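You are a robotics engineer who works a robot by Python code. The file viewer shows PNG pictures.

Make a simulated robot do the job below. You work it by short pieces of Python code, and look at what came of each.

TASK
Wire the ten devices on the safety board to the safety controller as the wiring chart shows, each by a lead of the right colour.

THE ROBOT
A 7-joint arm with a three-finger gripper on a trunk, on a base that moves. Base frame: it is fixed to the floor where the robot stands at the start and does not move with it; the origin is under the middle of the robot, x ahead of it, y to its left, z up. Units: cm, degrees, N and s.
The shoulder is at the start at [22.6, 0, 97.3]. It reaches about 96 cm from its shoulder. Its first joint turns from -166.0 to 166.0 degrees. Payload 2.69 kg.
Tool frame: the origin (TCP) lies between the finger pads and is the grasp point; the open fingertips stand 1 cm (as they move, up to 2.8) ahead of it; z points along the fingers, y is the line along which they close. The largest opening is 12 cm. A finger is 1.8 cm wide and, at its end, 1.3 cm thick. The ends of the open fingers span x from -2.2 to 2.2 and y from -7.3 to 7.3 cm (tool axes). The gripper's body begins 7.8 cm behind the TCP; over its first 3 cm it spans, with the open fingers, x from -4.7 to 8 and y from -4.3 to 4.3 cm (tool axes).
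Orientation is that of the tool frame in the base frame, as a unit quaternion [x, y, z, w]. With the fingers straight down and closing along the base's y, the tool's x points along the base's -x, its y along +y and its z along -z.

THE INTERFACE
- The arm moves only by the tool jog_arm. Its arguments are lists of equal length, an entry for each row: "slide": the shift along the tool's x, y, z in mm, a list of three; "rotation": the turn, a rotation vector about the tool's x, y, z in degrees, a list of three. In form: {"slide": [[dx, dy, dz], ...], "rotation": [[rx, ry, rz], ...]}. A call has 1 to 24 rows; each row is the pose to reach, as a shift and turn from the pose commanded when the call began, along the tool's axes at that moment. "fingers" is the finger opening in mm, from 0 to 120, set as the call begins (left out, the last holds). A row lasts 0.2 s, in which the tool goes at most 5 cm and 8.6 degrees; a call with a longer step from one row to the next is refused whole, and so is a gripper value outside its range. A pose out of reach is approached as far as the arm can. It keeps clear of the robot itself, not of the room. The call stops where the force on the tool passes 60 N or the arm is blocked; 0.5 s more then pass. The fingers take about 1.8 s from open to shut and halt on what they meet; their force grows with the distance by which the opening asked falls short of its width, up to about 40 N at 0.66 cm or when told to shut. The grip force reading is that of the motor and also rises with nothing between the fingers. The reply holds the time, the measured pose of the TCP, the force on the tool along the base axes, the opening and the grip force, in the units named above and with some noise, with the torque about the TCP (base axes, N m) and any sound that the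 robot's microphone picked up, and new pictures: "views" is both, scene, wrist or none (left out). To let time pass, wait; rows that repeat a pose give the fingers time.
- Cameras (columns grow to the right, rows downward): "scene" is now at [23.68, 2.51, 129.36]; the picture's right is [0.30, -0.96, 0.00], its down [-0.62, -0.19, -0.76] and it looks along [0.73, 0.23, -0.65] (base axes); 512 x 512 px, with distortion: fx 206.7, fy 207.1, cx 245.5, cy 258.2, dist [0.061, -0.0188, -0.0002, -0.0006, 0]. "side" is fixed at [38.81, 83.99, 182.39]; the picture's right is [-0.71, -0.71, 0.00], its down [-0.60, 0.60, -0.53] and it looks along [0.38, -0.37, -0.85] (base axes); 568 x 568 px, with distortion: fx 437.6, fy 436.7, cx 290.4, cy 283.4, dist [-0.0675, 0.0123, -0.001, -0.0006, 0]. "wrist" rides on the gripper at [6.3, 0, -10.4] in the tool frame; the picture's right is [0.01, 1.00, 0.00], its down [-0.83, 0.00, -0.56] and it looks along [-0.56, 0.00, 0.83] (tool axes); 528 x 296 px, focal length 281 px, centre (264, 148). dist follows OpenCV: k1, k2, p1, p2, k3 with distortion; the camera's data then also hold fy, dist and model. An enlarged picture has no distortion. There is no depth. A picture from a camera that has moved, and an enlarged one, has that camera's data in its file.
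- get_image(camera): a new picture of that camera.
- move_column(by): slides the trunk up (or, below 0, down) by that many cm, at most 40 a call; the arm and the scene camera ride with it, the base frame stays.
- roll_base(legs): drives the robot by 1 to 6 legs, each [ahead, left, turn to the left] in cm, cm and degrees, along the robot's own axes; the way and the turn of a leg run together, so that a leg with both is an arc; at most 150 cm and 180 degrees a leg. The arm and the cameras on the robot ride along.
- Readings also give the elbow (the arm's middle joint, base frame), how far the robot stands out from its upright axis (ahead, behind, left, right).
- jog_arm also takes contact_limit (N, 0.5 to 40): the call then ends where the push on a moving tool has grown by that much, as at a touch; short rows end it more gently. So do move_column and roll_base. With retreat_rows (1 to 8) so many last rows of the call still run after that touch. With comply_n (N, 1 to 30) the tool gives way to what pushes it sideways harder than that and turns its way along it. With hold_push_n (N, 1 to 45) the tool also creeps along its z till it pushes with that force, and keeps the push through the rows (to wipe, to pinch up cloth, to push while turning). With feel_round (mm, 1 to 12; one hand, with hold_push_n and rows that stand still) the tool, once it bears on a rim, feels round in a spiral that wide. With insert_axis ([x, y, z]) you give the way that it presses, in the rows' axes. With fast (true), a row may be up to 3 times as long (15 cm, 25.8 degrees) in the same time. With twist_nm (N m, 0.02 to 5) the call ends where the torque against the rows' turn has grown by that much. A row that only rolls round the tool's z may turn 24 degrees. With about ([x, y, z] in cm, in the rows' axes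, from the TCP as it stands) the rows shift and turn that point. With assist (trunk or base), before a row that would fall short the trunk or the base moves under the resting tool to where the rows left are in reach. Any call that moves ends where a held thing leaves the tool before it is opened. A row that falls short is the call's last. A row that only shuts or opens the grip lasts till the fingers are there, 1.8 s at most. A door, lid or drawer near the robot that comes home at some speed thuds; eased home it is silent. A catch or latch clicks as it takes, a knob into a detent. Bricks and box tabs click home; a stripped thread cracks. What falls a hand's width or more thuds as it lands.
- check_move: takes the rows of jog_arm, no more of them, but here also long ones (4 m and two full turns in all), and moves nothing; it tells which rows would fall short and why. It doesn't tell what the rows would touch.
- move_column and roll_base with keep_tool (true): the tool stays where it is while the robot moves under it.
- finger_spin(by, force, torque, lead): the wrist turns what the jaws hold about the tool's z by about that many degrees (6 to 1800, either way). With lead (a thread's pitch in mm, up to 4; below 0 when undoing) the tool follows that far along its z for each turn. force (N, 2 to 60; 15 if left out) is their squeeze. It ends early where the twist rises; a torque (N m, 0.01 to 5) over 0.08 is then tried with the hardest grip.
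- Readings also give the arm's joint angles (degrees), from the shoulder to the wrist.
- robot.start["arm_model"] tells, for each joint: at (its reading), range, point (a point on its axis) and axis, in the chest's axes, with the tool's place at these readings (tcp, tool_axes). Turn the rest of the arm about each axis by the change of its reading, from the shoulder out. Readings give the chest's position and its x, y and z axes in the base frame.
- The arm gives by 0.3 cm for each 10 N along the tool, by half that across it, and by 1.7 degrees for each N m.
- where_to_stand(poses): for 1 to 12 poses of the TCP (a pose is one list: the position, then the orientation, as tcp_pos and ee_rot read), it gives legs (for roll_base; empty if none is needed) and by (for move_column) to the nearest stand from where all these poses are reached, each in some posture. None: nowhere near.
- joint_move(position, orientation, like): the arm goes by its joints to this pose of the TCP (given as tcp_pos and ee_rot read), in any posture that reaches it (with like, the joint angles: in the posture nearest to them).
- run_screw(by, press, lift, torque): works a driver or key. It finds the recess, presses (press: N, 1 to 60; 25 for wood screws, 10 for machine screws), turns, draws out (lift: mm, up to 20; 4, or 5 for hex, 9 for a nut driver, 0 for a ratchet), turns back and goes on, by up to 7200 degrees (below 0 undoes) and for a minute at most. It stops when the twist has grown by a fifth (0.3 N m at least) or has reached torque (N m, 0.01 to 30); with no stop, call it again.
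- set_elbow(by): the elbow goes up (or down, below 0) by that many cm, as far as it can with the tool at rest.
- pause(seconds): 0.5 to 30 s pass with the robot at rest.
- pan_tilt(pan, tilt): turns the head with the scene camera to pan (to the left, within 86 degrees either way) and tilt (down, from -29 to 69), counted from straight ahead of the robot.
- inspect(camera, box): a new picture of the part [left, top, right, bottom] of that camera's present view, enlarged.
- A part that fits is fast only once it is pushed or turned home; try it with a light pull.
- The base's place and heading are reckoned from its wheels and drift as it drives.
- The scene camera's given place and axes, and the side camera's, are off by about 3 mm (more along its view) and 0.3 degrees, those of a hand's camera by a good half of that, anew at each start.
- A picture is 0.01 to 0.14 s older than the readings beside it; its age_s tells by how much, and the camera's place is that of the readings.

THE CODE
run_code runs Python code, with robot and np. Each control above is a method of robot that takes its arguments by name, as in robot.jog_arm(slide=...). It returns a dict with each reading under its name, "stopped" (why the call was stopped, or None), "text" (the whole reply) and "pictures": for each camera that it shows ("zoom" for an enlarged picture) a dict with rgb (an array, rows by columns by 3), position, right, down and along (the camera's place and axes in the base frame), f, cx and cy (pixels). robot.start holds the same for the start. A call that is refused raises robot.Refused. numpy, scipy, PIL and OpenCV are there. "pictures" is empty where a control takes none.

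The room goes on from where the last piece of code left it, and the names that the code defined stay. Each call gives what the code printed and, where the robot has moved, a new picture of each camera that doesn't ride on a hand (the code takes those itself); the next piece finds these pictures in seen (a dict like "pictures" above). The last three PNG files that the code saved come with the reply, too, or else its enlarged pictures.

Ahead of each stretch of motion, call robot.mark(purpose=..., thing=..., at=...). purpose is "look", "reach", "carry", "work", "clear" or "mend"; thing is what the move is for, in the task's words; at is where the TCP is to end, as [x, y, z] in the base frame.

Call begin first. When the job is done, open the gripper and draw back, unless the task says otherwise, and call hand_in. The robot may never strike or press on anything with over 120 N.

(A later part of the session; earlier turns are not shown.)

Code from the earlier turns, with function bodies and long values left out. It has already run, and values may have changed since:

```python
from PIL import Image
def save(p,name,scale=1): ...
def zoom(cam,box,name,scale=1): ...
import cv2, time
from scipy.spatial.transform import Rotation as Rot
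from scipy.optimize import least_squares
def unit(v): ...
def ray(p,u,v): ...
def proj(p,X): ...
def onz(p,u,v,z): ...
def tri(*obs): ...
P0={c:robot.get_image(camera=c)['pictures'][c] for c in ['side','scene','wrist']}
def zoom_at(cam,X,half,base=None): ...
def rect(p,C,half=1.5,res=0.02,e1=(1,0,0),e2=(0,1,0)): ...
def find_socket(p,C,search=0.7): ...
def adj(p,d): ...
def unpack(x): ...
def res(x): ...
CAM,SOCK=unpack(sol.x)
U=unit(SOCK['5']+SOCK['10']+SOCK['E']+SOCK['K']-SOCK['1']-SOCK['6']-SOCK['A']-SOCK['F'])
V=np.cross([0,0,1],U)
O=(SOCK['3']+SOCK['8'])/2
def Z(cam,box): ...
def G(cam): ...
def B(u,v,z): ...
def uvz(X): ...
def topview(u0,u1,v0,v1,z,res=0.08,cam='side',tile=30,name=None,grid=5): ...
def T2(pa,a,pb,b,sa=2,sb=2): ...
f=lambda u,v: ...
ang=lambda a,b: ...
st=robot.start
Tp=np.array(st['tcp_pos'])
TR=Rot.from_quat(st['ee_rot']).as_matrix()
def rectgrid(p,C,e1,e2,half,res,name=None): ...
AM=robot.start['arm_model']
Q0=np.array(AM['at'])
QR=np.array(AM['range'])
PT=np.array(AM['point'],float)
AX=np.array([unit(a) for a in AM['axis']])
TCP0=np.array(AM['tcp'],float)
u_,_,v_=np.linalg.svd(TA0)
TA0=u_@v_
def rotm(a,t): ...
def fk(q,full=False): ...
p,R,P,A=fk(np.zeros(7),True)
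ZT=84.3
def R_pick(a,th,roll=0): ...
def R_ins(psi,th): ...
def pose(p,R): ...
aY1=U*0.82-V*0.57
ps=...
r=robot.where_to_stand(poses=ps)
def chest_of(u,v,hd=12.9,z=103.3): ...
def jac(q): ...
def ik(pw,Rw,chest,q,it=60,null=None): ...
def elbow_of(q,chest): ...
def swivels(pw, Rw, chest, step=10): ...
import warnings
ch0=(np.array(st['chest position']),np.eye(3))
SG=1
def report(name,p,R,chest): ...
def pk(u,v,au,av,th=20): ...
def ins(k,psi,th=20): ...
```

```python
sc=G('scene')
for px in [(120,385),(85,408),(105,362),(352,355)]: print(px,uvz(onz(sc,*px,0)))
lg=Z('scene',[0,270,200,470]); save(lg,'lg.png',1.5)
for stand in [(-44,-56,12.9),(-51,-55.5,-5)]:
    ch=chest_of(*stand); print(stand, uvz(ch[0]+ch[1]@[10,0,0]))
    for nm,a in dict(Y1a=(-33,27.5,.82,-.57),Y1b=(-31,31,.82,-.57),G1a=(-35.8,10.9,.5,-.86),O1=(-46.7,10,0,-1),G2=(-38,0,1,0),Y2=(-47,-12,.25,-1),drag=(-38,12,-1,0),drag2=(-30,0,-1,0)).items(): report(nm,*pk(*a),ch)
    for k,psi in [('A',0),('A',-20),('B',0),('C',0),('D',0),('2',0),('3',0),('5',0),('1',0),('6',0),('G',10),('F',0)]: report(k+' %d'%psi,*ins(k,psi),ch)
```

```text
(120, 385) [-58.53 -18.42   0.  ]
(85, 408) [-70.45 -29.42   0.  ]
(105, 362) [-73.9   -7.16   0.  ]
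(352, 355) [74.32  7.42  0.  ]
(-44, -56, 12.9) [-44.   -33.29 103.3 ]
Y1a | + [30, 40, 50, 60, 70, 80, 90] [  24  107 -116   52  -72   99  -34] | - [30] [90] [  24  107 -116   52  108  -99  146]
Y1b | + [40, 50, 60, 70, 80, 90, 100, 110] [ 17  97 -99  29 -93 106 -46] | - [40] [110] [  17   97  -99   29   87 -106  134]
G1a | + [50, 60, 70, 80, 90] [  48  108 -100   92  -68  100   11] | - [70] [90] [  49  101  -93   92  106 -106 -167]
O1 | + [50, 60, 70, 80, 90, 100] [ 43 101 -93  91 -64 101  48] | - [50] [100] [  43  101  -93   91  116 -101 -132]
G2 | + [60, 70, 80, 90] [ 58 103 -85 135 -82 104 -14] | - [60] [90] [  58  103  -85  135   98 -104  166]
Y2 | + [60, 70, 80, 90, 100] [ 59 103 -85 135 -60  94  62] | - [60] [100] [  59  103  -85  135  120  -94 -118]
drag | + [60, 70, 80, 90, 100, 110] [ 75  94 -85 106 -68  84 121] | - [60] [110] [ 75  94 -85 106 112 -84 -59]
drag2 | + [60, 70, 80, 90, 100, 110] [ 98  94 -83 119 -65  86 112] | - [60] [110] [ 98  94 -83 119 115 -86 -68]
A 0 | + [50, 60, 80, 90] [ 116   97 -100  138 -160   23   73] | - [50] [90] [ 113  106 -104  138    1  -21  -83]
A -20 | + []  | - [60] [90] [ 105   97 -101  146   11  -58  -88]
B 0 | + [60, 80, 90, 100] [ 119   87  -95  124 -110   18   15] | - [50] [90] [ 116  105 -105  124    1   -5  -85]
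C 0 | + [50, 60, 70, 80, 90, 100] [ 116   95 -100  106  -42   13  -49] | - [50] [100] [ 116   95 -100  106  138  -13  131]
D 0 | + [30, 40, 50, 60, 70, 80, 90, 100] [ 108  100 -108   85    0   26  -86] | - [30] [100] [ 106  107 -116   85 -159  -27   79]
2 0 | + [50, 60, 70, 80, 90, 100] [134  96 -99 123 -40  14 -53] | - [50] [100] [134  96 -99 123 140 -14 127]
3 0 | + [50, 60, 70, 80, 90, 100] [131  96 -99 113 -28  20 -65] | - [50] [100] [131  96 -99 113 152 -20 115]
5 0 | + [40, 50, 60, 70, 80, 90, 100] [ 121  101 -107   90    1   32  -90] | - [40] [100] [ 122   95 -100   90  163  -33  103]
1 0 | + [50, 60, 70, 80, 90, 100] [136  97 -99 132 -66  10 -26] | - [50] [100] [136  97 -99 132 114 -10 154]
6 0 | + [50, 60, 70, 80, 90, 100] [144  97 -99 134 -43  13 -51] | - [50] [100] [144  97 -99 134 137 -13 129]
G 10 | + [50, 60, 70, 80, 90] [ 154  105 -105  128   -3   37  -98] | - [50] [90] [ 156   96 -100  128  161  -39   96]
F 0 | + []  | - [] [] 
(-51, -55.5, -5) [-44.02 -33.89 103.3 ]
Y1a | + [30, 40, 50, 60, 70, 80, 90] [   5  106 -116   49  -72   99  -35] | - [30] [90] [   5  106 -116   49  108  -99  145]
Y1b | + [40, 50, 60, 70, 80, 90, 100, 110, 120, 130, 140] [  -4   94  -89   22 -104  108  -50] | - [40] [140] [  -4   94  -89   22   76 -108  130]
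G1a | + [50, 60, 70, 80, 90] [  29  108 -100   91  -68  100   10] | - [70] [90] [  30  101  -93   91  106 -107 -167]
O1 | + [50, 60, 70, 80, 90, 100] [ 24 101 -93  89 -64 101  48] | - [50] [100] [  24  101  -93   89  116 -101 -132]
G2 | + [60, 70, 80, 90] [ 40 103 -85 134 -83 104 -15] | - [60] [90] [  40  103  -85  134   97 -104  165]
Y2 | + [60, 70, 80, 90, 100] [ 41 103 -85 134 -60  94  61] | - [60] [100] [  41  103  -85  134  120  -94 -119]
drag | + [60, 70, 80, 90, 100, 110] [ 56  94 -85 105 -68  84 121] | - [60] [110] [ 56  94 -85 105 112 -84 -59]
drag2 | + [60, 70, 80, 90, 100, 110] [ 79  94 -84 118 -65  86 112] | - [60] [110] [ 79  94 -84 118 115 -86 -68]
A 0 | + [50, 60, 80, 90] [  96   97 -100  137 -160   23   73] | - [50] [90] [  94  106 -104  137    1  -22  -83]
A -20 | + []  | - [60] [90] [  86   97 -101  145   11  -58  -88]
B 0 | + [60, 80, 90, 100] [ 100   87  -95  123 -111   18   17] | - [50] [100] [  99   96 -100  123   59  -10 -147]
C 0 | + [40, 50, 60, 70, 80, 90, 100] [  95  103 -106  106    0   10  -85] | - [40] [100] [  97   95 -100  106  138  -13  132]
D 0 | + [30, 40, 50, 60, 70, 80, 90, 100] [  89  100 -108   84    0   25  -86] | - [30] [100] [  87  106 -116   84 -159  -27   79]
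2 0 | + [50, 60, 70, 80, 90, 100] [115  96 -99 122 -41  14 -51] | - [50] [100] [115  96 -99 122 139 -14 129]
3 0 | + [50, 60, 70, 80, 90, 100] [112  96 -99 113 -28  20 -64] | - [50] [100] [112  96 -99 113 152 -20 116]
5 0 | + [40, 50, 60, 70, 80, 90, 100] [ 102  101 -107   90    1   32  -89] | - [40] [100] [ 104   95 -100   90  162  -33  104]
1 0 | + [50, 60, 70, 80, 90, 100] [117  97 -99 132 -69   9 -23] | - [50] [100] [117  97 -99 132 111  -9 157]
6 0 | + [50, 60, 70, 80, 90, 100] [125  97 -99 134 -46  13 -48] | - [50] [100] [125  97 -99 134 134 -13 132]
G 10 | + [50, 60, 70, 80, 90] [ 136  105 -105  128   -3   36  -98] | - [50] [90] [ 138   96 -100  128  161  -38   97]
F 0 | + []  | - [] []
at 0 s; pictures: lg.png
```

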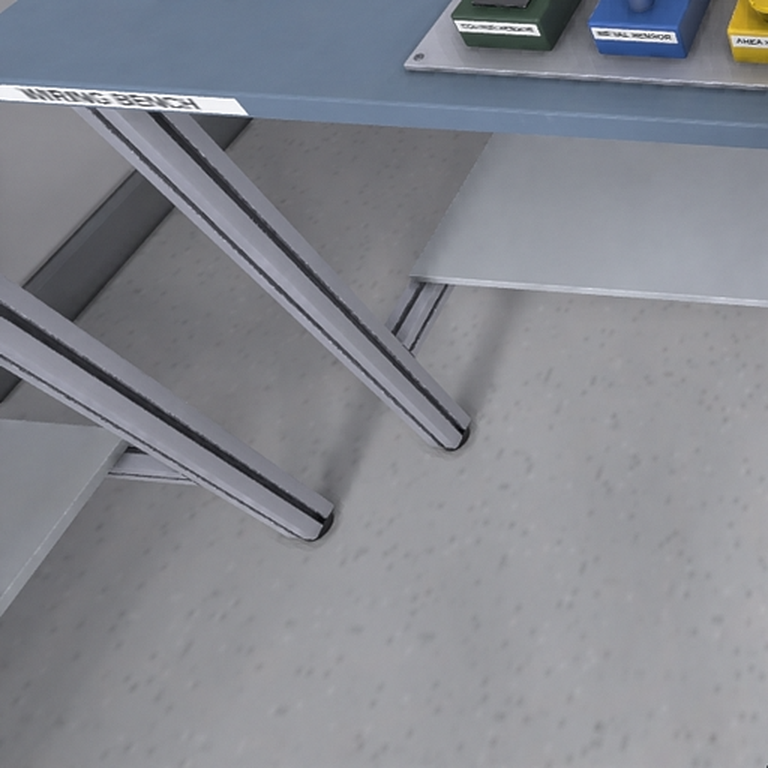

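```python
from scipy.spatial.transform import Slerp
from scipy.interpolate import PchipInterpolator
def rel(p0,R0,poses):
    return dict(slide=[list(map(float,R0.T@(p-p0)*10)) for p,R in poses],rotation=[list(map(float,np.degrees(Rot.from_matrix(R0.T@R).as_rotvec()))) for p,R in poses])
def angd(Ra,Rb): return np.degrees(np.linalg.norm(Rot.from_matrix(Ra.T@Rb).as_rotvec()))
def path(way,step=4.0,rstep=7.5,smooth=True,nmin=1):
    # way: list of (p,R); evenly paced rows along a smooth curve through them
    ps=np.array([w[0] for w in way],float); Rs=Rot.from_matrix([w[1] for w in way])
    d=[max(np.linalg.norm(ps[i+1]-ps[i])/step,angd(way[i][1],way[i+1][1])/rstep,1e-3) for i in range(len(way)-1)]
    t=np.r_[0,np.cumsum(d)]; sl=Slerp(t,Rs)
    f=PchipInterpolator(t,ps) if smooth and len(way)>2 else (lambda s:np.array([np.interp(s,t,ps[:,i]) for i in range(3)]).T)
    tt=np.linspace(0,t[-1],600); PP=f(tt); RR=sl(tt)
    ds=np.maximum(np.linalg.norm(np.diff(PP,axis=0),axis=1)/step,np.degrees((RR[:-1].inv()*RR[1:]).magnitude())/rstep); cs=np.r_[0,np.cumsum(ds+1e-9)]
    n=max(nmin,int(np.ceil(cs[-1]-1e-3))); ts=np.interp(np.linspace(0,cs[-1],n+1)[1:],cs,tt)
    return [(f(np.array([s]))[0],sl(min(s,t[-1])).as_matrix()) for s in ts]
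def equiv(w,ch): 
    return (ch0[0]+ch[1].T@(w[0]-ch[0]),ch[1].T@w[1])
for stand in [(-34,-56,12.9),(-34,-56,3)]:
    ch=chest_of(*stand,z=102.3); print(stand)
    a=pk(-33,27.5,.82,-.57); up=np.array([0,0,8.])
    for k,psi in [('A',15),('B',0),('C',0),('3',0),('2',0),('1',10),('6',10),('G',20)]:
        b=ins(k,psi)
        ws=[equiv(w,ch) for w in [(a[0]+up,a[1]),a,(a[0]+up,a[1]),(b[0]+up,b[1]),b]]
        print(k,robot.check_move(**rel(Tp,TR,ws))['text'])
```

```text
(-34, -56, 12.9)
A every row is in reach
B every row is in reach
C every row is in reach
3 would fall short: row 4 (row 4: the arm would meet the robot's body; short by 6.2 cm and 16.0 degrees; another posture of the arm reaches the last pose; with assist the robot looks for a place from which the rows are in reach)
2 would fall short: row 4 (row 4: the arm would meet the robot's body; short by 5.6 cm and 16.0 degrees; another posture of the arm reaches the last pose; with assist the robot looks for a place from which the rows are in reach)
1 would fall short: row 4 (row 4: the arm would meet the robot's body; short by 4.3 cm and 12.0 degrees; another posture of the arm reaches the last pose; with assist the robot looks for a place from which the rows are in reach)
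6 would fall short: row 4 (row 4: the arm would meet the robot's body; short by 7.5 cm and 20.0 degrees; another posture of the arm reaches the last pose; with assist the robot looks for a place from which the rows are in reach)
G would fall short: row 4 (row 4: the arm would meet the robot's body; short by 13.2 cm and 29.0 degrees; another posture of the arm reaches the last pose; with assist the robot looks for a place from which the rows are in reach)
(-34, -56, 3)
A every row is in reach
B every row is in reach
C every row is in reach
3 would fall short: row 5 (row 5: the arm would meet the robot's body; short by 1.7 cm and 0.0 degrees; another posture of the arm reaches the last pose; with assist the robot looks for a place from which the rows are in reach)
2 would fall short: row 5 (row 5: the arm would meet the robot's body; short by 3.0 cm and 0.0 degrees; another posture of the arm reaches the last pose; with assist the robot looks for a place from which the rows are in reach)
1 would fall short: row 5 (row 5: the arm would meet the robot's body; short by 2.9 cm and 0.0 degrees; the last pose is in reach with the trunk moved by 5.0 cm; with assist the robot looks for a place from which the rows are in reach)
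6 would fall short: row 4, 5 (row 4: joint 4 at its end (1 is at the shoulder); short by 4.1 cm and 11.0 degrees; the last pose is in reach with the trunk moved by -15.0 cm; with assist the robot looks for a place from which the rows are in reach)
G would fall short: row 4 (row 4: the arm would meet the robot's body; short by 8.6 cm and 18.0 degrees; another posture of the arm reaches the last pose; with assist the robot looks for a place from which the rows are in reach)
at 0 s; pictures: scene, side
```

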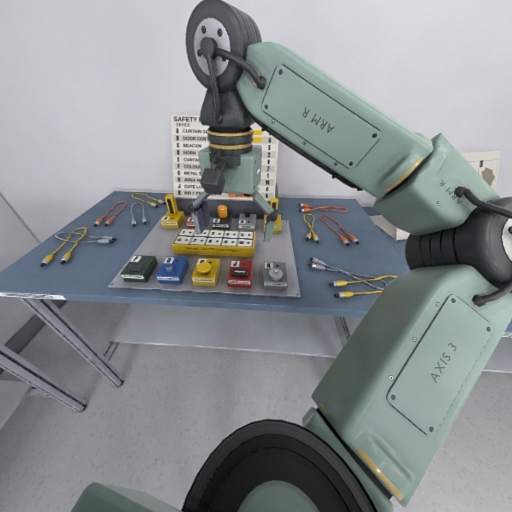

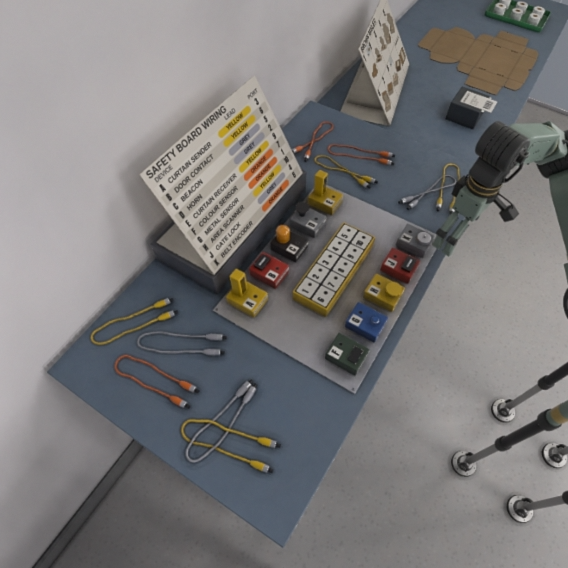

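```python
def leg_to(cur,tgt):
    th=np.radians(tgt[2]-cur[2]); d=rotm([0,0,1],-np.radians(cur[2]))[:2,:2]@(np.array(tgt[:2])-np.array(cur[:2]))
    if abs(th)>1e-3: d=np.linalg.solve(np.array([[np.sin(th),-(1-np.cos(th))],[1-np.cos(th),np.sin(th)]])/th,d)
    return [float(d[0]),float(d[1]),float(tgt[2]-cur[2])]
LAST=robot.start
def note(r,show=True):
    global LAST
    LAST=r
    if show: print('t',r['time'],'stop',r['stopped'],'| tcp',uvz(r['tcp_pos']),'F',r['wrist_force'],'T',r['ft_torque'],'grip',r['grip_width'],r['finger_force'],'\n   q',r['joint angles'],'elb',uvz(r['elbow']),'base',r['robot x, y, heading'],'chest',r['chest position'],[ (k,r[k]) for k in r if k not in robot.start])
    return r
tg=B(-34,-56,0); lg_=leg_to([0,0,0],[tg[0],tg[1],12.9]); print(lg_)
a=pk(-33,27.5,.82,-.57)
robot.mark(purpose="reach",thing="yellow lead for the curtain sender A",at=[float(x) for x in a[0]])
note(robot.move_column(by=5))
r=note(robot.roll_base(legs=[lg_])); print(r['text'])
r=note(robot.pan_tilt(pan=-15,tilt=48))
```

```text
[20.285744312411076, 47.44638632719235, 12.9]
t 1.2 stop None | tcp [  8.87 -23.92 112.64] F [-0.1, 0.4, -0.6] T [0.02, -0.01, 0.0] grip 12.03 0.1 
   q [36.3, 114.1, -52.9, 104.9, -53.8, 115.2, -94.8] elb [ 38.2  -36.42 119.1 ] base [-0.01, -0.54, -0.0] chest [12.64, -0.01, 102.21] []
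t 5.3 stop None | tcp [-47.16  -1.85 112.61] F [-0.2, -0.1, 0.4] T [-0.03, 0.0, -0.02] grip 12.03 0.1 
   q [36.3, 114.2, -52.9, 104.8, -53.7, 115.3, -94.7] elb [-15.55  -6.95 118.87] base [14.23, 47.69, 13.2] chest [26.17, 50.32, 102.18] []
time: 5.3
tcp_pos: [64.64, 74.24, 112.61]
ee_rot: [-0.113, 0.994, 0.0, 0.001]
wrist_force: [-0.2, -0.1, 0.4]
ft_torque: [-0.03, 0.0, -0.02]
grip_width: 12.03
finger_force: 0.1
joint angles: [36.3, 114.2, -52.9, 104.8, -53.7, 115.3, -94.7]
elbow: [66.73, 42.29, 118.87]
trunk travel left (down, up): [-59.9, 1.4]
robot x, y, heading: [14.23, 47.69, 13.2]
stands out: [60.2, 30.6, 30.6, 30.6]
chest position: [26.17, 50.32, 102.18]
chest axes: [[0.9746, 0.2242, 0.0], [-0.2242, 0.9746, -0.0002], [-0.0001, 0.0002, 1.0]]
head pan, tilt: [17.2, 40.5]
t 6.7 stop None | tcp [-47.11  -1.85 112.61] F [0.0, -0.2, 0.1] T [-0.03, 0.03, -0.02] grip 12.03 0.0 
   q [36.3, 114.2, -52.8, 104.9, -53.7, 115.2, -94.7] elb [-15.81  -7.03 118.75] base [14.23, 47.67, 13.1] chest [26.17, 50.28, 102.18] []
at 7 s; pictures: scene, side
```

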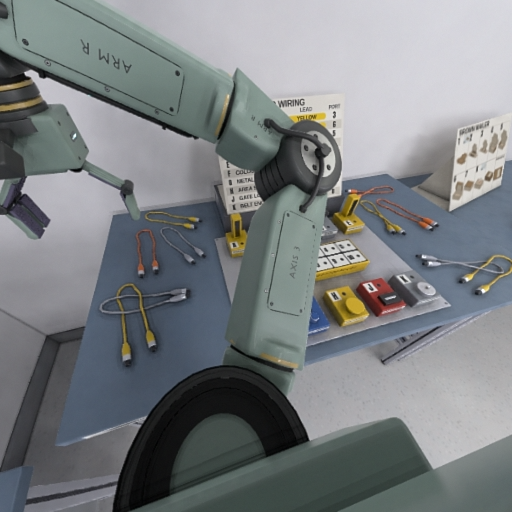

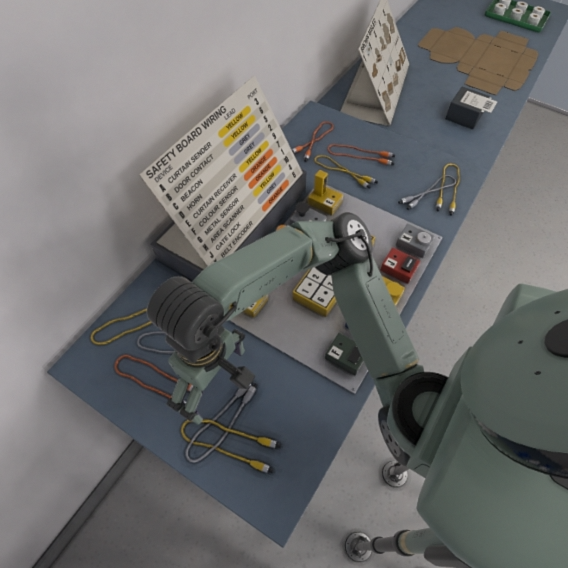

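```python
def camR(p): return np.c_[p['right'],p['down'],p['along']]
MOUNT={c:np.r_[camR(P0[c]).T@CAM[c][:3],camR(P0[c]).T@CAM[c][3:]] for c in CAM}
DELTA=np.zeros(4)   # reckoned -> world: turn about the board centre, then shift
def dR(D=None): D=DELTA if D is None else D; return rotm([0,0,1],np.radians(D[3]))
def toW(p,D=None): D=DELTA if D is None else D; return O+dR(D)@(np.array(p,float)-O)+D[:3]
def toB(p): return O+dR().T@(np.array(p,float)-O-DELTA[:3])
def fixcam(p,cam,D=None,M=None):
    M=MOUNT[cam] if M is None else M
    Rc=camR(p); q=adj(p,np.r_[Rc@M[:3],Rc@M[3:]]); q['cam']=cam; q['raw']={k:v for k,v in p.items() if k!='rgb'}
    if cam!='side':
        q['position']=toW(q['position'],D)
        for a in('right','down','along'): q[a]=dR(D)@q[a]
    return q
def Z(cam,box): return fixcam(robot.inspect(camera=cam,box=[int(b) for b in box])['pictures']['zoom'],cam)
def G(cam): return fixcam(robot.get_image(camera=cam)['pictures'][cam],cam)
def ZA(cam,X,cm,base=None):
    p=base if base is not None else G(cam); H,W=p['rgb'].shape[:2]
    u,v=proj(p,X); half=float(np.clip(p['f']*cm/((np.array(X)-p['position'])@p['along']),H/12,H/2-1)); hw=half*W/H
    u=min(max(u,hw),W-hw); v=min(max(v,half),H-half)
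    return Z(cam,[u-hw,v-half,u+hw,v+half])
def cur(r=None):
    r=LAST if r is None else r
    return toW(r['tcp_pos']),dR()@Rot.from_quat(r['ee_rot']).as_matrix()
def register(keys,cams=('scene',),search=0.7,minscore=0.35,apply=True,fixz=False):
    global DELTA
    obs=[];tl=[]
    for cam in cams:
        base=G(cam); H,W=base['rgb'].shape[:2]
        for k in keys:
            u,v=proj(base,SOCK[k])
            if not(5<u<W-5 and 5<v<H-5) or (SOCK[k]-base['position'])@base['along']<5: continue
            z=ZA(cam,SOCK[k],3,base); X,s,im=find_socket(z,SOCK[k],search); tl.append(cv2.resize(im,(120,120)))
            print(cam,k,X-SOCK[k],round(s,2))
            if s>minscore: obs.append((cam,k,z['raw'],proj(z,X)))
    if tl: Image.fromarray(np.hstack(tl)).save('reg.png')
    def rs(D):
        r=[]
        for cam,k,raw,uv in obs:
            q=fixcam(raw,cam,D); r+=list((proj(q,SOCK[k])-uv)/raw['f']*np.linalg.norm(SOCK[k]-q['position'])/0.04)
        return np.r_[r,(D-DELTA)/[2,2,0.01 if fixz else 0.1,1]]
    s=least_squares(rs,DELTA,loss='soft_l1'); print('DELTA',s.x,'rms',np.sqrt((s.fun**2).mean()).round(2),len(obs))
    if apply: DELTA=s.x
register(['A','E','H','J','K','9','10','5','8'],search=1.5)
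w=G('wrist'); save(w,'w.png',2)
```

```text
scene A [-0.44 -1.15  0.  ] 0.74
scene E [-0.23 -1.09  0.  ] 0.52
scene H [-0.29 -1.26  0.  ] 0.64
scene J [-1.37  1.08  0.  ] 0.66
scene K [-0.2  -1.24  0.  ] 0.64
scene 9 [-0.29 -1.2   0.  ] 0.78
scene 10 [-0.25 -1.18  0.  ] 0.77
scene 5 [-0.27 -1.17  0.  ] 0.75
scene 8 [-0.32 -1.21  0.  ] 0.77
DELTA [ 0.33  1.18  0.   -0.3 ] rms 13.03 9
at 7 s; pictures: reg.png, w.png
```

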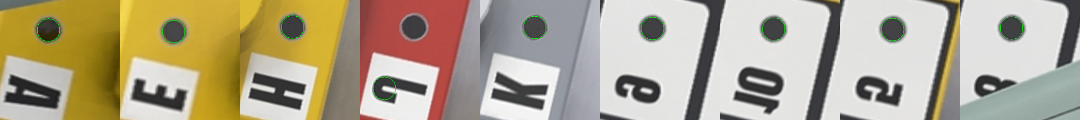

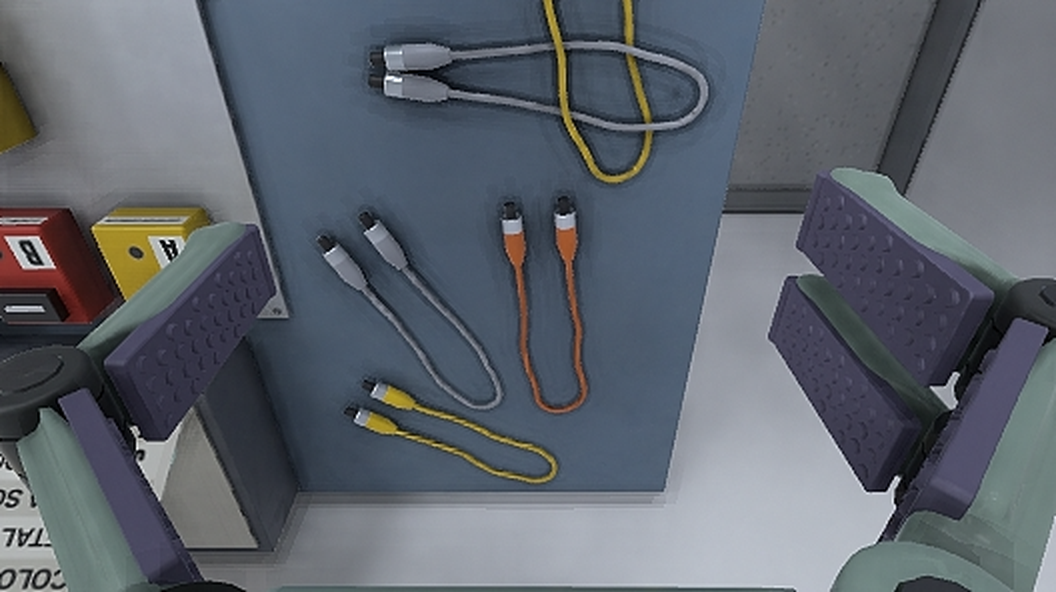

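```python
register(['A','E','H','J','K','9','10','5','8'],search=0.5)
DIM=dict(r=0.75,rt=0.4,lt=1.1,s1=1.1,s2=2.8,s3=4.0,rr=0.42)
def prof(s,D):
    return np.where(s<-D['lt'],-1,np.where(s<0,D['rt'],np.where(s<D['s2'],D['r'],np.where(s<D['s3'],D['r']+(D['rr']-D['r'])*(s-D['s2'])/(D['s3']-D['s2']),np.where(s<D['s3']+1,0.24,-1)))))
SPEC=[('sil','tip',t,sg) for t in np.linspace(.2,.85,5) for sg in(1,-1)]+[('sil','body',t,sg) for t in np.linspace(.06,.95,12) for sg in(1,-1)]+[('sil','tap',t,sg) for t in np.linspace(.15,.85,4) for sg in(1,-1)]\
 +[('cir',c,f,0) for c in('ring','sh') for f in np.radians(np.linspace(-60,60,9))]+[('cir','end',f,0) for f in np.radians(np.linspace(-50,50,7))]+[('cir','rear',f,0) for f in np.radians([-70,-50,50,70])]
def plug_pts(Pp,a,campos,D):
    # Pp: shoulder centre, a: unit vector toward the tip
    w=campos-Pp; wp=w-a*(w@a); dp=np.linalg.norm(wp); e1=wp/dp; e2=np.cross(a,e1); X=[];Tn=[]
    for kind,part,t,sg in SPEC:
        if kind=='sil':
            if part=='tip': s,r,k=-D['lt']*t,D['rt'],0
            elif part=='body': s,r,k=D['s2']*t,D['r'],0
            else: k=(D['rr']-D['r'])/(D['s3']-D['s2']); s=D['s2']+t*(D['s3']-D['s2']); r=D['r']+k*(s-D['s2'])
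            c=np.clip((r+k*(-(w@a)-s))/dp,-.99,.99); n=e1*c+e2*sg*np.sqrt(1-c*c); X.append(Pp-a*s+r*n); Tn.append(-a+k*n)
        else:
            s,r={'ring':(D['s1'],D['r']),'sh':(0.02,D['r']-.02),'end':(-D['lt']+.03,D['rt']-.03),'rear':(D['s3'],D['rr'])}[part]
            f=t
            if part=='end' and w@a>D['lt']: f=t+np.pi
            n=e1*np.cos(f)+e2*np.sin(f); X.append(Pp-a*s+r*n); Tn.append(np.cross(a,n))
    return np.array(X),np.array(Tn)
def ztip(w): return ZT0+np.sqrt(5.9**2-(w/2+1.3-3.2)**2)-5.9
ZT0=2.75
def hand_boxes(w):
    zt=ztip(w); L=[]
    for xc,sg in((0,-1),(1.3,1),(-1.3,1)):
        y0,y1=sorted([sg*w/2,sg*(w/2+1.35)]); L.append(((xc-.92,y0,zt-5.6),(xc+.92,y1,zt+.03)))
        y0,y1=sorted([sg*(w/2+.3),sg*(w/2+2.1)]); L.append(((xc-.97,y0,zt-8),(xc+.97,y1,zt-4.2)))
        y0,y1=sorted([sg*(w/2+.9),sg*3.9]); L.append(((xc-.92,y0,-8),(xc+.92,y1,zt-7)))
    L+=[((-2.6,-4.3,-13.5),(2.6,4.3,-7.8)),((-4.7,-1.8,-14.2),(-2.6,1.8,-8.8)),((-3.6,-3.6,-20),(3.6,3.6,-13.5)),((-4.5,-4.5,-28),(4.5,4.5,-19))]
    return L
def visible(X,campos,Pp,a,D,hand=None,margin=0.06):
    d=campos-X; d/=np.linalg.norm(d,axis=1)[:,None]; ok=np.ones(len(X),bool)
    for t in np.arange(0.1,5,0.1):
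        Y=X+d*t-Pp; s=-Y@a; rr=np.linalg.norm(Y+np.outer(s,a),axis=1); ok&=~(rr<prof(s,D)-0.03)
    if hand is not None:
        hp,hR,w=hand; Xt=(X+d*0.02-hp)@hR; dt=d@hR; tmax=np.linalg.norm(campos-X,axis=1)
        for lo,hi in hand_boxes(w):
            t0=(np.array(lo)-margin-Xt)/dt; t1=(np.array(hi)+margin-Xt)/dt
            tn=np.minimum(t0,t1).max(1); tf=np.maximum(t0,t1).min(1); ok&=~((tn<tf)&(tf>0)&(tn<tmax))
    return ok
def edge_match(p,Pp,a,D,rad,hand=None):
    if 'lab' not in p: p['lab']=cv2.GaussianBlur(np.sqrt(p['rgb'].astype(np.float32)+5)*16,(0,0),0.8)
    X,Tn=plug_pts(Pp,a,p['position'],D); ok=visible(X,p['position'],Pp,a,D,hand)
    uv=proj(p,X); tt=proj(p,X+0.01*Tn)-uv; tt/=np.linalg.norm(tt,axis=1)[:,None]; nn=np.c_[-tt[:,1],tt[:,0]]
    sc=p['f']/((Pp-p['position'])@p['along']); stp=max(0.5,0.012*sc); n=max(3,int(rad*sc/stp)); k=np.arange(-n-2,n+3)*stp
    H,W=p['rgb'].shape[:2]; ok&=(uv[:,0]>3)&(uv[:,0]<W-3)&(uv[:,1]>3)&(uv[:,1]<H-3); g=0
    for o in(-0.04,0,0.04):
        Q=(uv[:,None]+k[None,:,None]*nn[:,None]+o*sc*tt[:,None]).astype(np.float32); g=g+cv2.remap(p['lab'],Q[...,0],Q[...,1],cv2.INTER_LINEAR)/3
    gr=np.linalg.norm(g[:,2:]-g[:,:-2],axis=2); kk=k[1:-1]; wg=gr*np.exp(-0.5*(kk/(rad*sc*0.8))**2); i=wg[:,1:-1].argmax(1)+1; I=np.arange(len(i))
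    for _ in range(2): i=np.clip(i+(gr[I,np.minimum(i+1,len(kk)-1)]>gr[I,i])-(gr[I,i-1]>gr[I,i]).astype(int),1,len(kk)-2)
    y0,y1,y2=gr[I,i-1],gr[I,i],gr[I,i+1]; off=kk[i]+stp*np.clip((y0-y2)/(2*(y0-2*y1+y2)-1e-6),-1,1)
    ok&=y1>3
    return dict(ok=ok,uv=uv+off[:,None]*nn,nn=nn,sc=sc,w=np.clip(y1/12,0.3,1))
def fit_plug(pics,Pp,a,hand=None,z=None,flat=False,rads=(0.35,0.2,0.1,0.06),D=None,name=None,prior=(1.0,0.5),quiet=False):
    D=D or DIM; Pp=np.array(Pp,float); a=unit(a); Pi,ai=Pp.copy(),a.copy()
    for rad in rads:
        ms=[edge_match(p,Pp,a,D,rad,hand) for p in pics]; b1=unit(np.cross(a,[0.01,0.02,1] if abs(a[2])<.9 else [1,0,0])); b2=np.cross(a,b1)
        def ap(x): return Pp+x[:3],unit(a+b1*x[3]+b2*x[4])
        def rs(x):
            P_,a_=ap(x); r=[]
            for p,m in zip(pics,ms):
                X,_=plug_pts(P_,a_,p['position'],D); r.append((((proj(p,X)-m['uv'])*m['nn']).sum(1)/m['sc']/(rad*0.25)*m['w'])[m['ok']])
            r.append((P_-Pi)/prior[0]); r.append((a_-ai)/prior[1])
            if z is not None: r.append([(P_[2]-z)/0.01]*8)
            if flat: r.append([a_[2]/0.005]*8)
            return np.concatenate(r)
        s=least_squares(rs,np.zeros(5),loss='soft_l1',x_scale=[1,1,1,.3,.3],max_nfev=20); Pp,a=ap(s.x)
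    ims=[];info=[]
    for p,m in zip(pics,ms):
        X,_=plug_pts(Pp,a,p['position'],D); uv=proj(p,X); e=((uv-m['uv'])*m['nn']).sum(1)/m['sc']; info.append((int(m['ok'].sum()),round(float(np.median(abs(e[m['ok']]))),3) if m['ok'].any() else None))
        c=proj(p,Pp-a*1.4); h=3.6*m['sc']; k=420/(2*h); Mx=np.array([[k,0,210-k*c[0]],[0,k,210-k*c[1]]]); im=cv2.warpAffine(p['rgb'].astype(np.uint8),Mx,(420,420),flags=cv2.INTER_CUBIC)
        for q,o in zip(uv,m['ok']):
            if o: cv2.circle(im,tuple(np.round((q-c)*k+210).astype(int)),1,(0,255,0),-1)
        ims.append(im)
    if name: Image.fromarray(np.hstack(ims)).save(name)
    if not quiet: print('plug',uvz(Pp),'dir',np.array([a@U,a@V,a[2]]).round(3),info)
    return Pp,a,ms
def dirv(au,av,az=0): return unit(U*au+V*av+np.array([0,0,az]))
def lying(u,v,au,av,cams=('side','scene'),z=None,name=None,**kw):
    a=dirv(au,av); Pp=B(u,v,ZT+.75)-a*1.1; pics=[ZA(c,Pp-a*1.4,4) for c in cams]
    return fit_plug(pics,Pp,a,z=z,name=name,**kw)[:2]+(pics,)
Y1a=lying(-33,27.5,.82,-.57,('side','scene','wrist'),name='f1.png')
Y1b=lying(-31,31,.82,-.57,('side','scene','wrist'),name='f2.png')
G1a=lying(-35.8,10.9,.5,-.86,('scene','wrist'),name='f3.png')
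```

```text
scene A [0.01 0.01 0.  ] 0.75
scene E [0.03 0.01 0.  ] 0.53
scene H [ 0.01 -0.02  0.  ] 0.63
scene J [ 0.03 -0.02  0.  ] 0.66
scene K [ 0.01 -0.02  0.  ] 0.63
scene 9 [ 0.02 -0.01  0.  ] 0.78
scene 10 [ 0.01 -0.01  0.  ] 0.77
scene 5 [ 0.01 -0.01  0.  ] 0.75
scene 8 [ 0.02 -0.    0.  ] 0.78
DELTA [ 0.33  1.18 -0.02 -0.33] rms 0.18 9
plug [-33.97  28.54  84.66] dir [ 0.85 -0.53 -0.01] [(19, 0.04), (70, 0.016), (64, 0.009)]
plug [-31.81  31.94  84.67] dir [ 0.85 -0.52 -0.02] [(11, 0.043), (70, 0.015), (64, 0.008)]
plug [-36.34  11.92  84.66] dir [ 0.48 -0.88 -0.01] [(70, 0.032), (64, 0.026)]
at 7 s; pictures: f1.png, f2.png, f3.png
```

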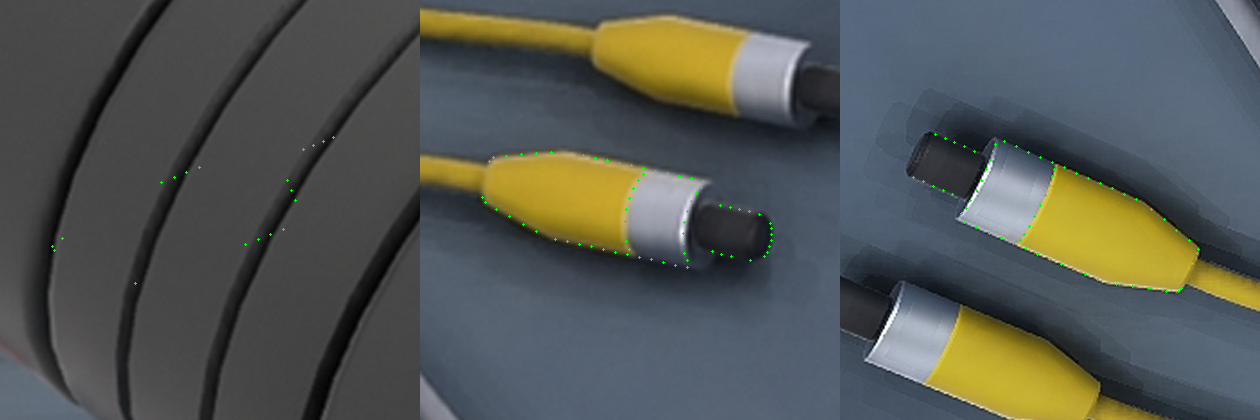

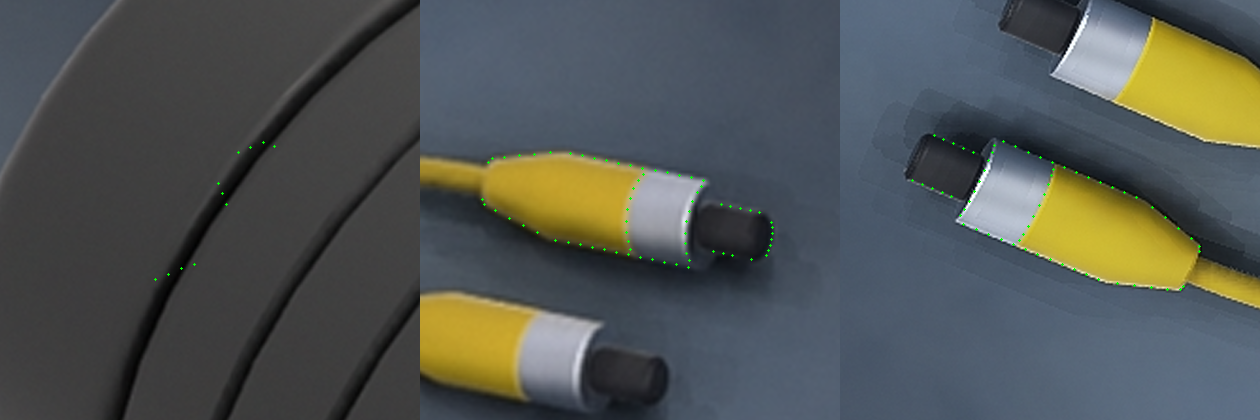

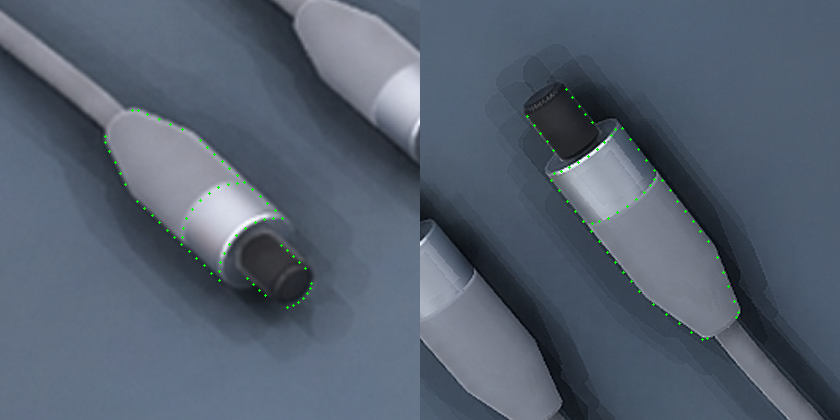

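```python
UP=np.array([0,0,1.])
def grasp_pose(Pp,a,th=20,roll=7,s0=2.4,w=2.6,ztab=None):
    a=unit([a[0],a[1],0]); R=R_pick(a,th,roll); t=np.radians(th); tt=unit(R[:,2]-a*(R[:,2]@a))
    tB=0.75*(1+np.sin(np.radians(roll)))/np.cos(np.radians(roll)); t0=tB-2.2*np.sin(t)
    P_=np.array(Pp,float).copy()
    if ztab is not None: P_[2]=ztab+0.75
    return P_-a*s0+tt*t0-R[:,2]*ztip(w),R
def check(way,**kw):
    p0,R0=cur(); rows=path([(p0,R0)]+way,**kw)
    if len(rows)>24: rows=[rows[int(round(i))] for i in np.linspace(0,len(rows)-1,24)]
    t=robot.check_move(**rel(p0,R0,rows))['text']; print(len(rows),t); return t=='every row is in reach'
def go(way,fingers=None,step=4.0,rstep=7.5,smooth=True,hold=0,nmin=1,show=True,**kw):
    p0,R0=cur(); rows=path([(p0,R0)]+way,step,rstep,smooth,nmin); rows+=[rows[-1]]*hold
    while rows:
        n=len(rows) if len(rows)<=24 else int(np.ceil(len(rows)/np.ceil(len(rows)/24)))
        part,rows=rows[:n],rows[n:]; p0,R0=cur(); args=rel(p0,R0,part)
        if fingers is not None: args['fingers']=float(fingers)
        r=note(robot.jog_arm(**args,**kw),show)
        if r['stopped']: break
    p,R=cur()
    if show: print('   err',R.T@(p-way[-1][0]),round(angd(R,way[-1][1]),2))
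    return r
def mark(purpose,thing,p): robot.mark(purpose=purpose,thing=thing,at=[float(x) for x in toB(p)])
Pp,a=Y1a[0].copy(),Y1a[1]; Pp[2]=85.05
gp,gR=grasp_pose(Pp,a,ztab=ZT); print(uvz(gp),gR[:,1])
way=[(gp+UP*12-gR[:,2]*2-V*6,gR),(gp+UP*3.5,gR)]
if check(way+[(gp-UP*0.5,gR)]):
    mark('reach','yellow lead for the curtain sender A',gp)
    go(way,fingers=26)
    w=G('wrist'); save(w,'w.png',2)
```

```text
[-36.95  30.06  87.49] [ 0.94 -0.33  0.12]
21 every row is in reach
t 11.1 stop None | tcp [-36.19  29.29  91.07] F [0.5, 0.4, -0.2] T [0.02, -0.03, 0.0] grip 2.61 0.1 
   q [14.5, 107.7, -106.4, 51.2, -81.0, 104.6, -24.6] elb [-26.86  -0.1  111.97] base [14.23, 47.67, 13.1] chest [26.16, 50.27, 102.19] [("joints allow a turn about the tool's z of", [200.0, -140.0])]
   err [ 0.1  -0.05 -0.11] 0.43
at 11 s; pictures: scene, side, w.png
```

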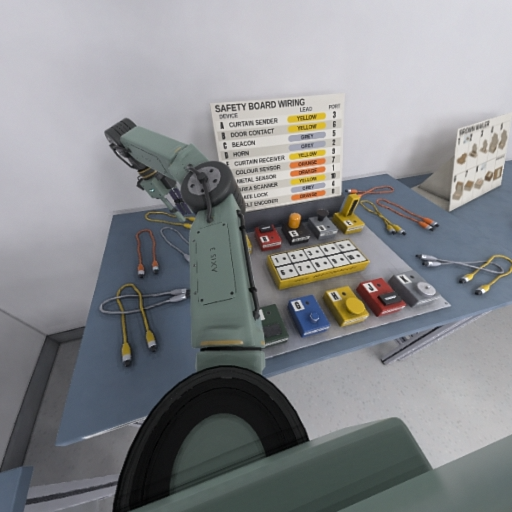

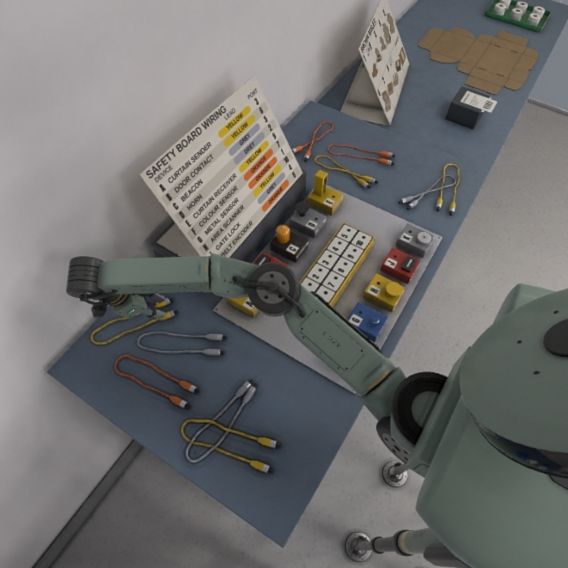

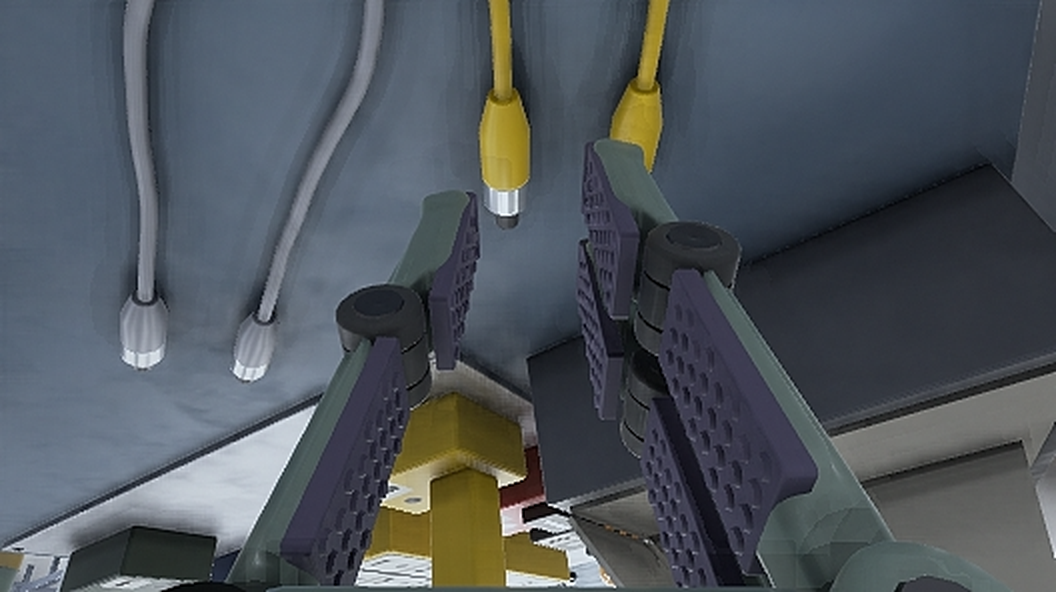

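```python
hp,hR=cur(); hand=(hp,hR,LAST['grip_width'])
wz=ZA('wrist',Pp-a*1.4,4); sz=ZA('side',Pp-a*1.4,4)
P1,a1,_=fit_plug([wz],Pp,a,hand=hand,name='f1.png',rads=(.5,.3,.15,.08,.05))
P2,a2,_=fit_plug([wz],Pp,a,hand=hand,z=85.05,flat=True,rads=(.5,.3,.15,.08,.05))
P3,a3,_=fit_plug([sz],Pp,a,hand=hand,z=85.05,flat=True,name='f2.png')
def overlay_hand(p,w,name,scale=2):
    hp,hR=cur(); im=cv2.resize(p['rgb'].astype(np.uint8),None,fx=scale,fy=scale,interpolation=cv2.INTER_CUBIC); zt=ztip(w)
    for xc,sg in((0,-1),(1.3,1),(-1.3,1)):
        c=np.array([[xc-.9,sg*w/2,zt-4.2],[xc-.9,sg*w/2,zt],[xc+.9,sg*w/2,zt],[xc+.9,sg*w/2,zt-4.2]])
        uv=(proj(p,hp+c@hR.T)+.5)*scale-.5; cv2.polylines(im,[np.round(uv).astype(np.int32)],True,(0,255,0),1)
    Image.fromarray(im).save(name)
fz=Z('wrist',[185,55,345,215]); overlay_hand(fz,LAST['grip_width'],'fz.png',3)
```

```text
plug [-34.15  28.2   84.89] dir [ 0.84 -0.54 -0.01] [(66, 0.009)]
plug [-34.28  28.27  85.05] dir [ 0.84 -0.54 -0.  ] [(66, 0.014)]
plug [-33.98  28.14  85.05] dir [ 0.84 -0.54 -0.  ] [(50, 0.011)]
at 11 s; pictures: f1.png, f2.png, fz.png
```

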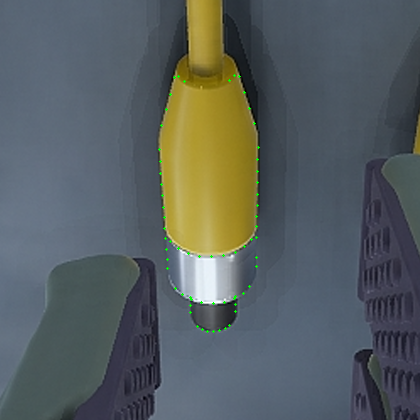

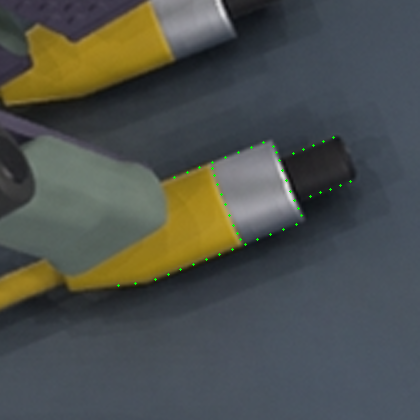

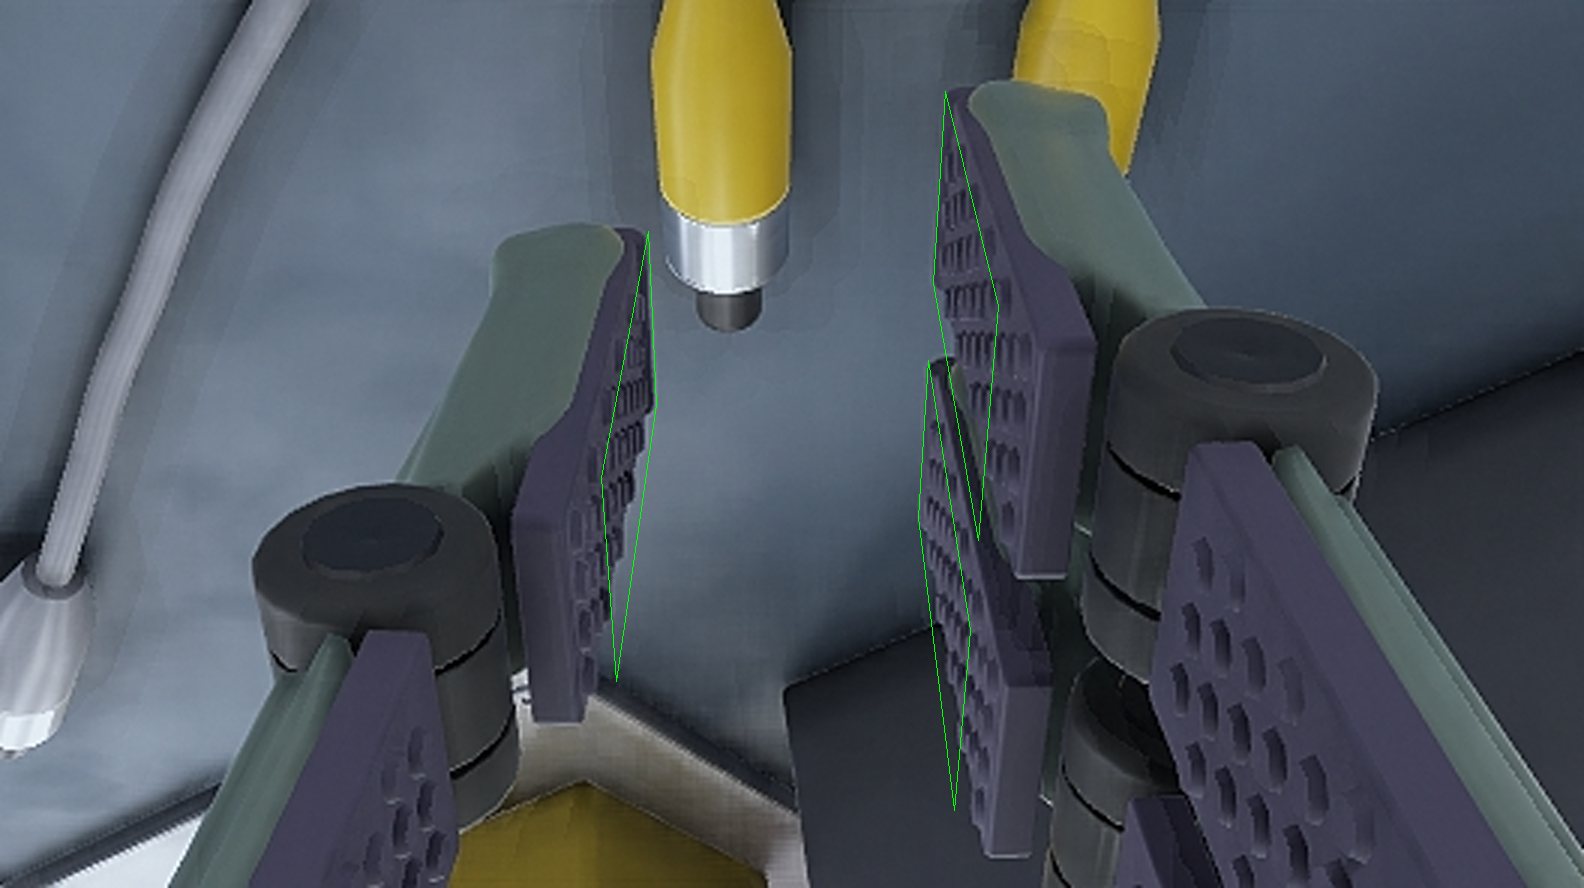

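```python
def run(rows,fingers=None,show=True,**kw):
    p0,R0=cur(); args=rel(p0,R0,rows)
    if fingers is not None: args['fingers']=float(fingers)
    return note(robot.jog_arm(**args,**kw),show)
gp,gR=grasp_pose(P1,a1)
print(uvz(gp))
p0,R0=cur()
rows=path([(p0,R0),(gp+UP*1.8,gR),(gp+UP*0.5,gR)],step=0.6)+[(gp+UP*h,gR) for h in np.arange(0.42,-0.5,-0.08)]
r=run(rows,contact_limit=2.5); print(r['text']); print(cur()[0]-gp)
```

```text
[-37.11  29.75  87.33]
t 15.4 stop stopped in row 18: the force on the tool changed by as much as was asked; the commanded pose now lies on the row's line, as far along as the tool got | tcp [-36.25  28.95  87.18] F [-0.4, -0.2, 0.4] T [0.01, 0.0, -0.03] grip 2.61 0.0 
   q [16.6, 105.4, -106.8, 55.7, -81.6, 101.1, -21.3] elb [-25.78  -0.23 110.85] base [14.23, 47.67, 13.1] chest [26.17, 50.28, 102.18] [("joints allow a turn about the tool's z of", [190.0, -150.0]), ('stopped in row 18', "the force on the tool changed by as much as was asked; the commanded pose now lies on the row's line, as far along as the tool got")]
time: 15.4
tcp_pos: [97.1, 70.48, 87.18]
ee_rot: [0.809, 0.56, -0.104, 0.148]
wrist_force: [-0.4, -0.2, 0.4]
ft_torque: [0.01, 0.0, -0.03]
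grip_width: 2.61
finger_force: 0.0
joint angles: [16.6, 105.4, -106.8, 55.7, -81.6, 101.1, -21.3]
elbow: [70.99, 53.76, 110.85]
joints allow a turn about the tool's z of: [190.0, -150.0]
trunk travel left (down, up): [-59.9, 1.4]
robot x, y, heading: [14.23, 47.67, 13.1]
stands out: [93.5, 30.6, 30.6, 30.6]
chest position: [26.17, 50.28, 102.18]
chest axes: [[0.9746, 0.224, 0.0001], [-0.224, 0.9746, 0.0], [-0.0001, 0.0, 1.0]]
head pan, tilt: [-15.1, 48.0]
stopped in row 18: the force on the tool changed by as much as was asked; the commanded pose now lies on the row's line, as far along as the tool got
[-0.01  0.04 -0.17]
at 15 s; pictures: scene, side
```

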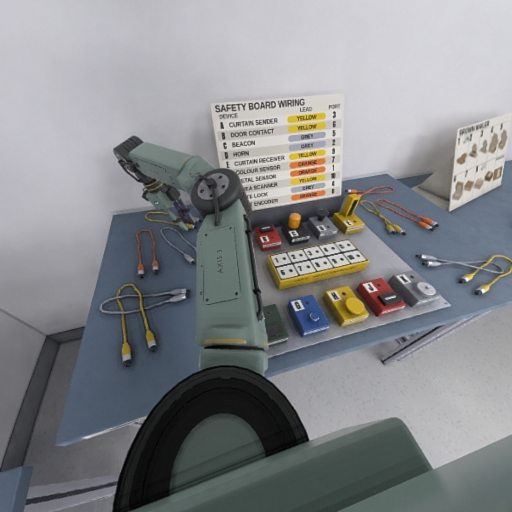

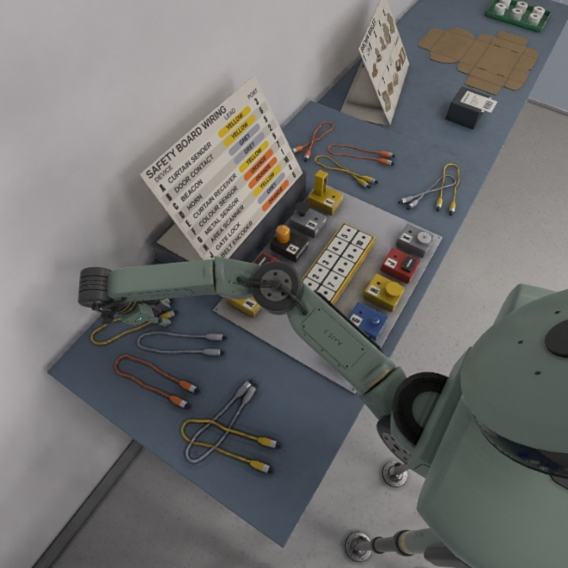

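```python
def grip(w,**kw):
    return note(robot.jog_arm(slide=[[0,0,0]],rotation=[[0,0,0]],fingers=float(w),**kw))
def describe(Pt,at,w):
    zt=ztip(w); th=np.degrees(np.arctan2(at[2],-at[0])); t_=np.array([np.sin(np.radians(th)),0,np.cos(np.radians(th))]); q=np.array([0,0,zt])-Pt
    print('in hand: shoulder',Pt,'theta %.1f yaw %.1f s0 %.2f t0 %.2f'%(th,np.degrees(np.arcsin(at[1])),-q@at,q@t_))
def inhand(Pw,aw,cams=('wrist',),name='ih.png',rads=(.4,.25,.12,.06,.04),**kw):
    hp,hR=cur(); w=LAST['grip_width']; pics=[ZA(c,Pw-aw*1.4,3.6) for c in cams]
    P_,a_,_=fit_plug(pics,Pw,aw,hand=(hp,hR,w),name=name,rads=rads,**kw)
    Pt,at=hR.T@(P_-hp),hR.T@a_; describe(Pt,at,w); return Pt,at
grip(9)
Pt,at=inhand(P1,a1)
fz=Z('wrist',[185,80,345,240]); overlay_hand(fz,LAST['grip_width'],'fz.png',2)
```

```text
t 16.8 stop None | tcp [-36.24  28.95  87.18] F [0.5, 0.5, 0.1] T [0.02, 0.0, -0.01] grip 1.45 24.0 
   q [16.6, 105.4, -106.8, 55.7, -81.5, 101.1, -21.3] elb [-25.94  -0.29 110.68] base [14.23, 47.67, 13.1] chest [26.17, 50.28, 102.18] [('mean force', [-0.15, 0.0, -0.05]), ("joints allow a turn about the tool's z of", [190.0, -150.0])]
plug [-34.75  28.74  85.33] dir [ 0.84 -0.53 -0.15] [(39, 0.027)]
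in hand: shoulder [-1.77  0.22  2.62] theta 28.4 yaw -0.5 s0 1.55 t0 0.85
at 17 s; pictures: scene, side, ih.png, fz.png
```

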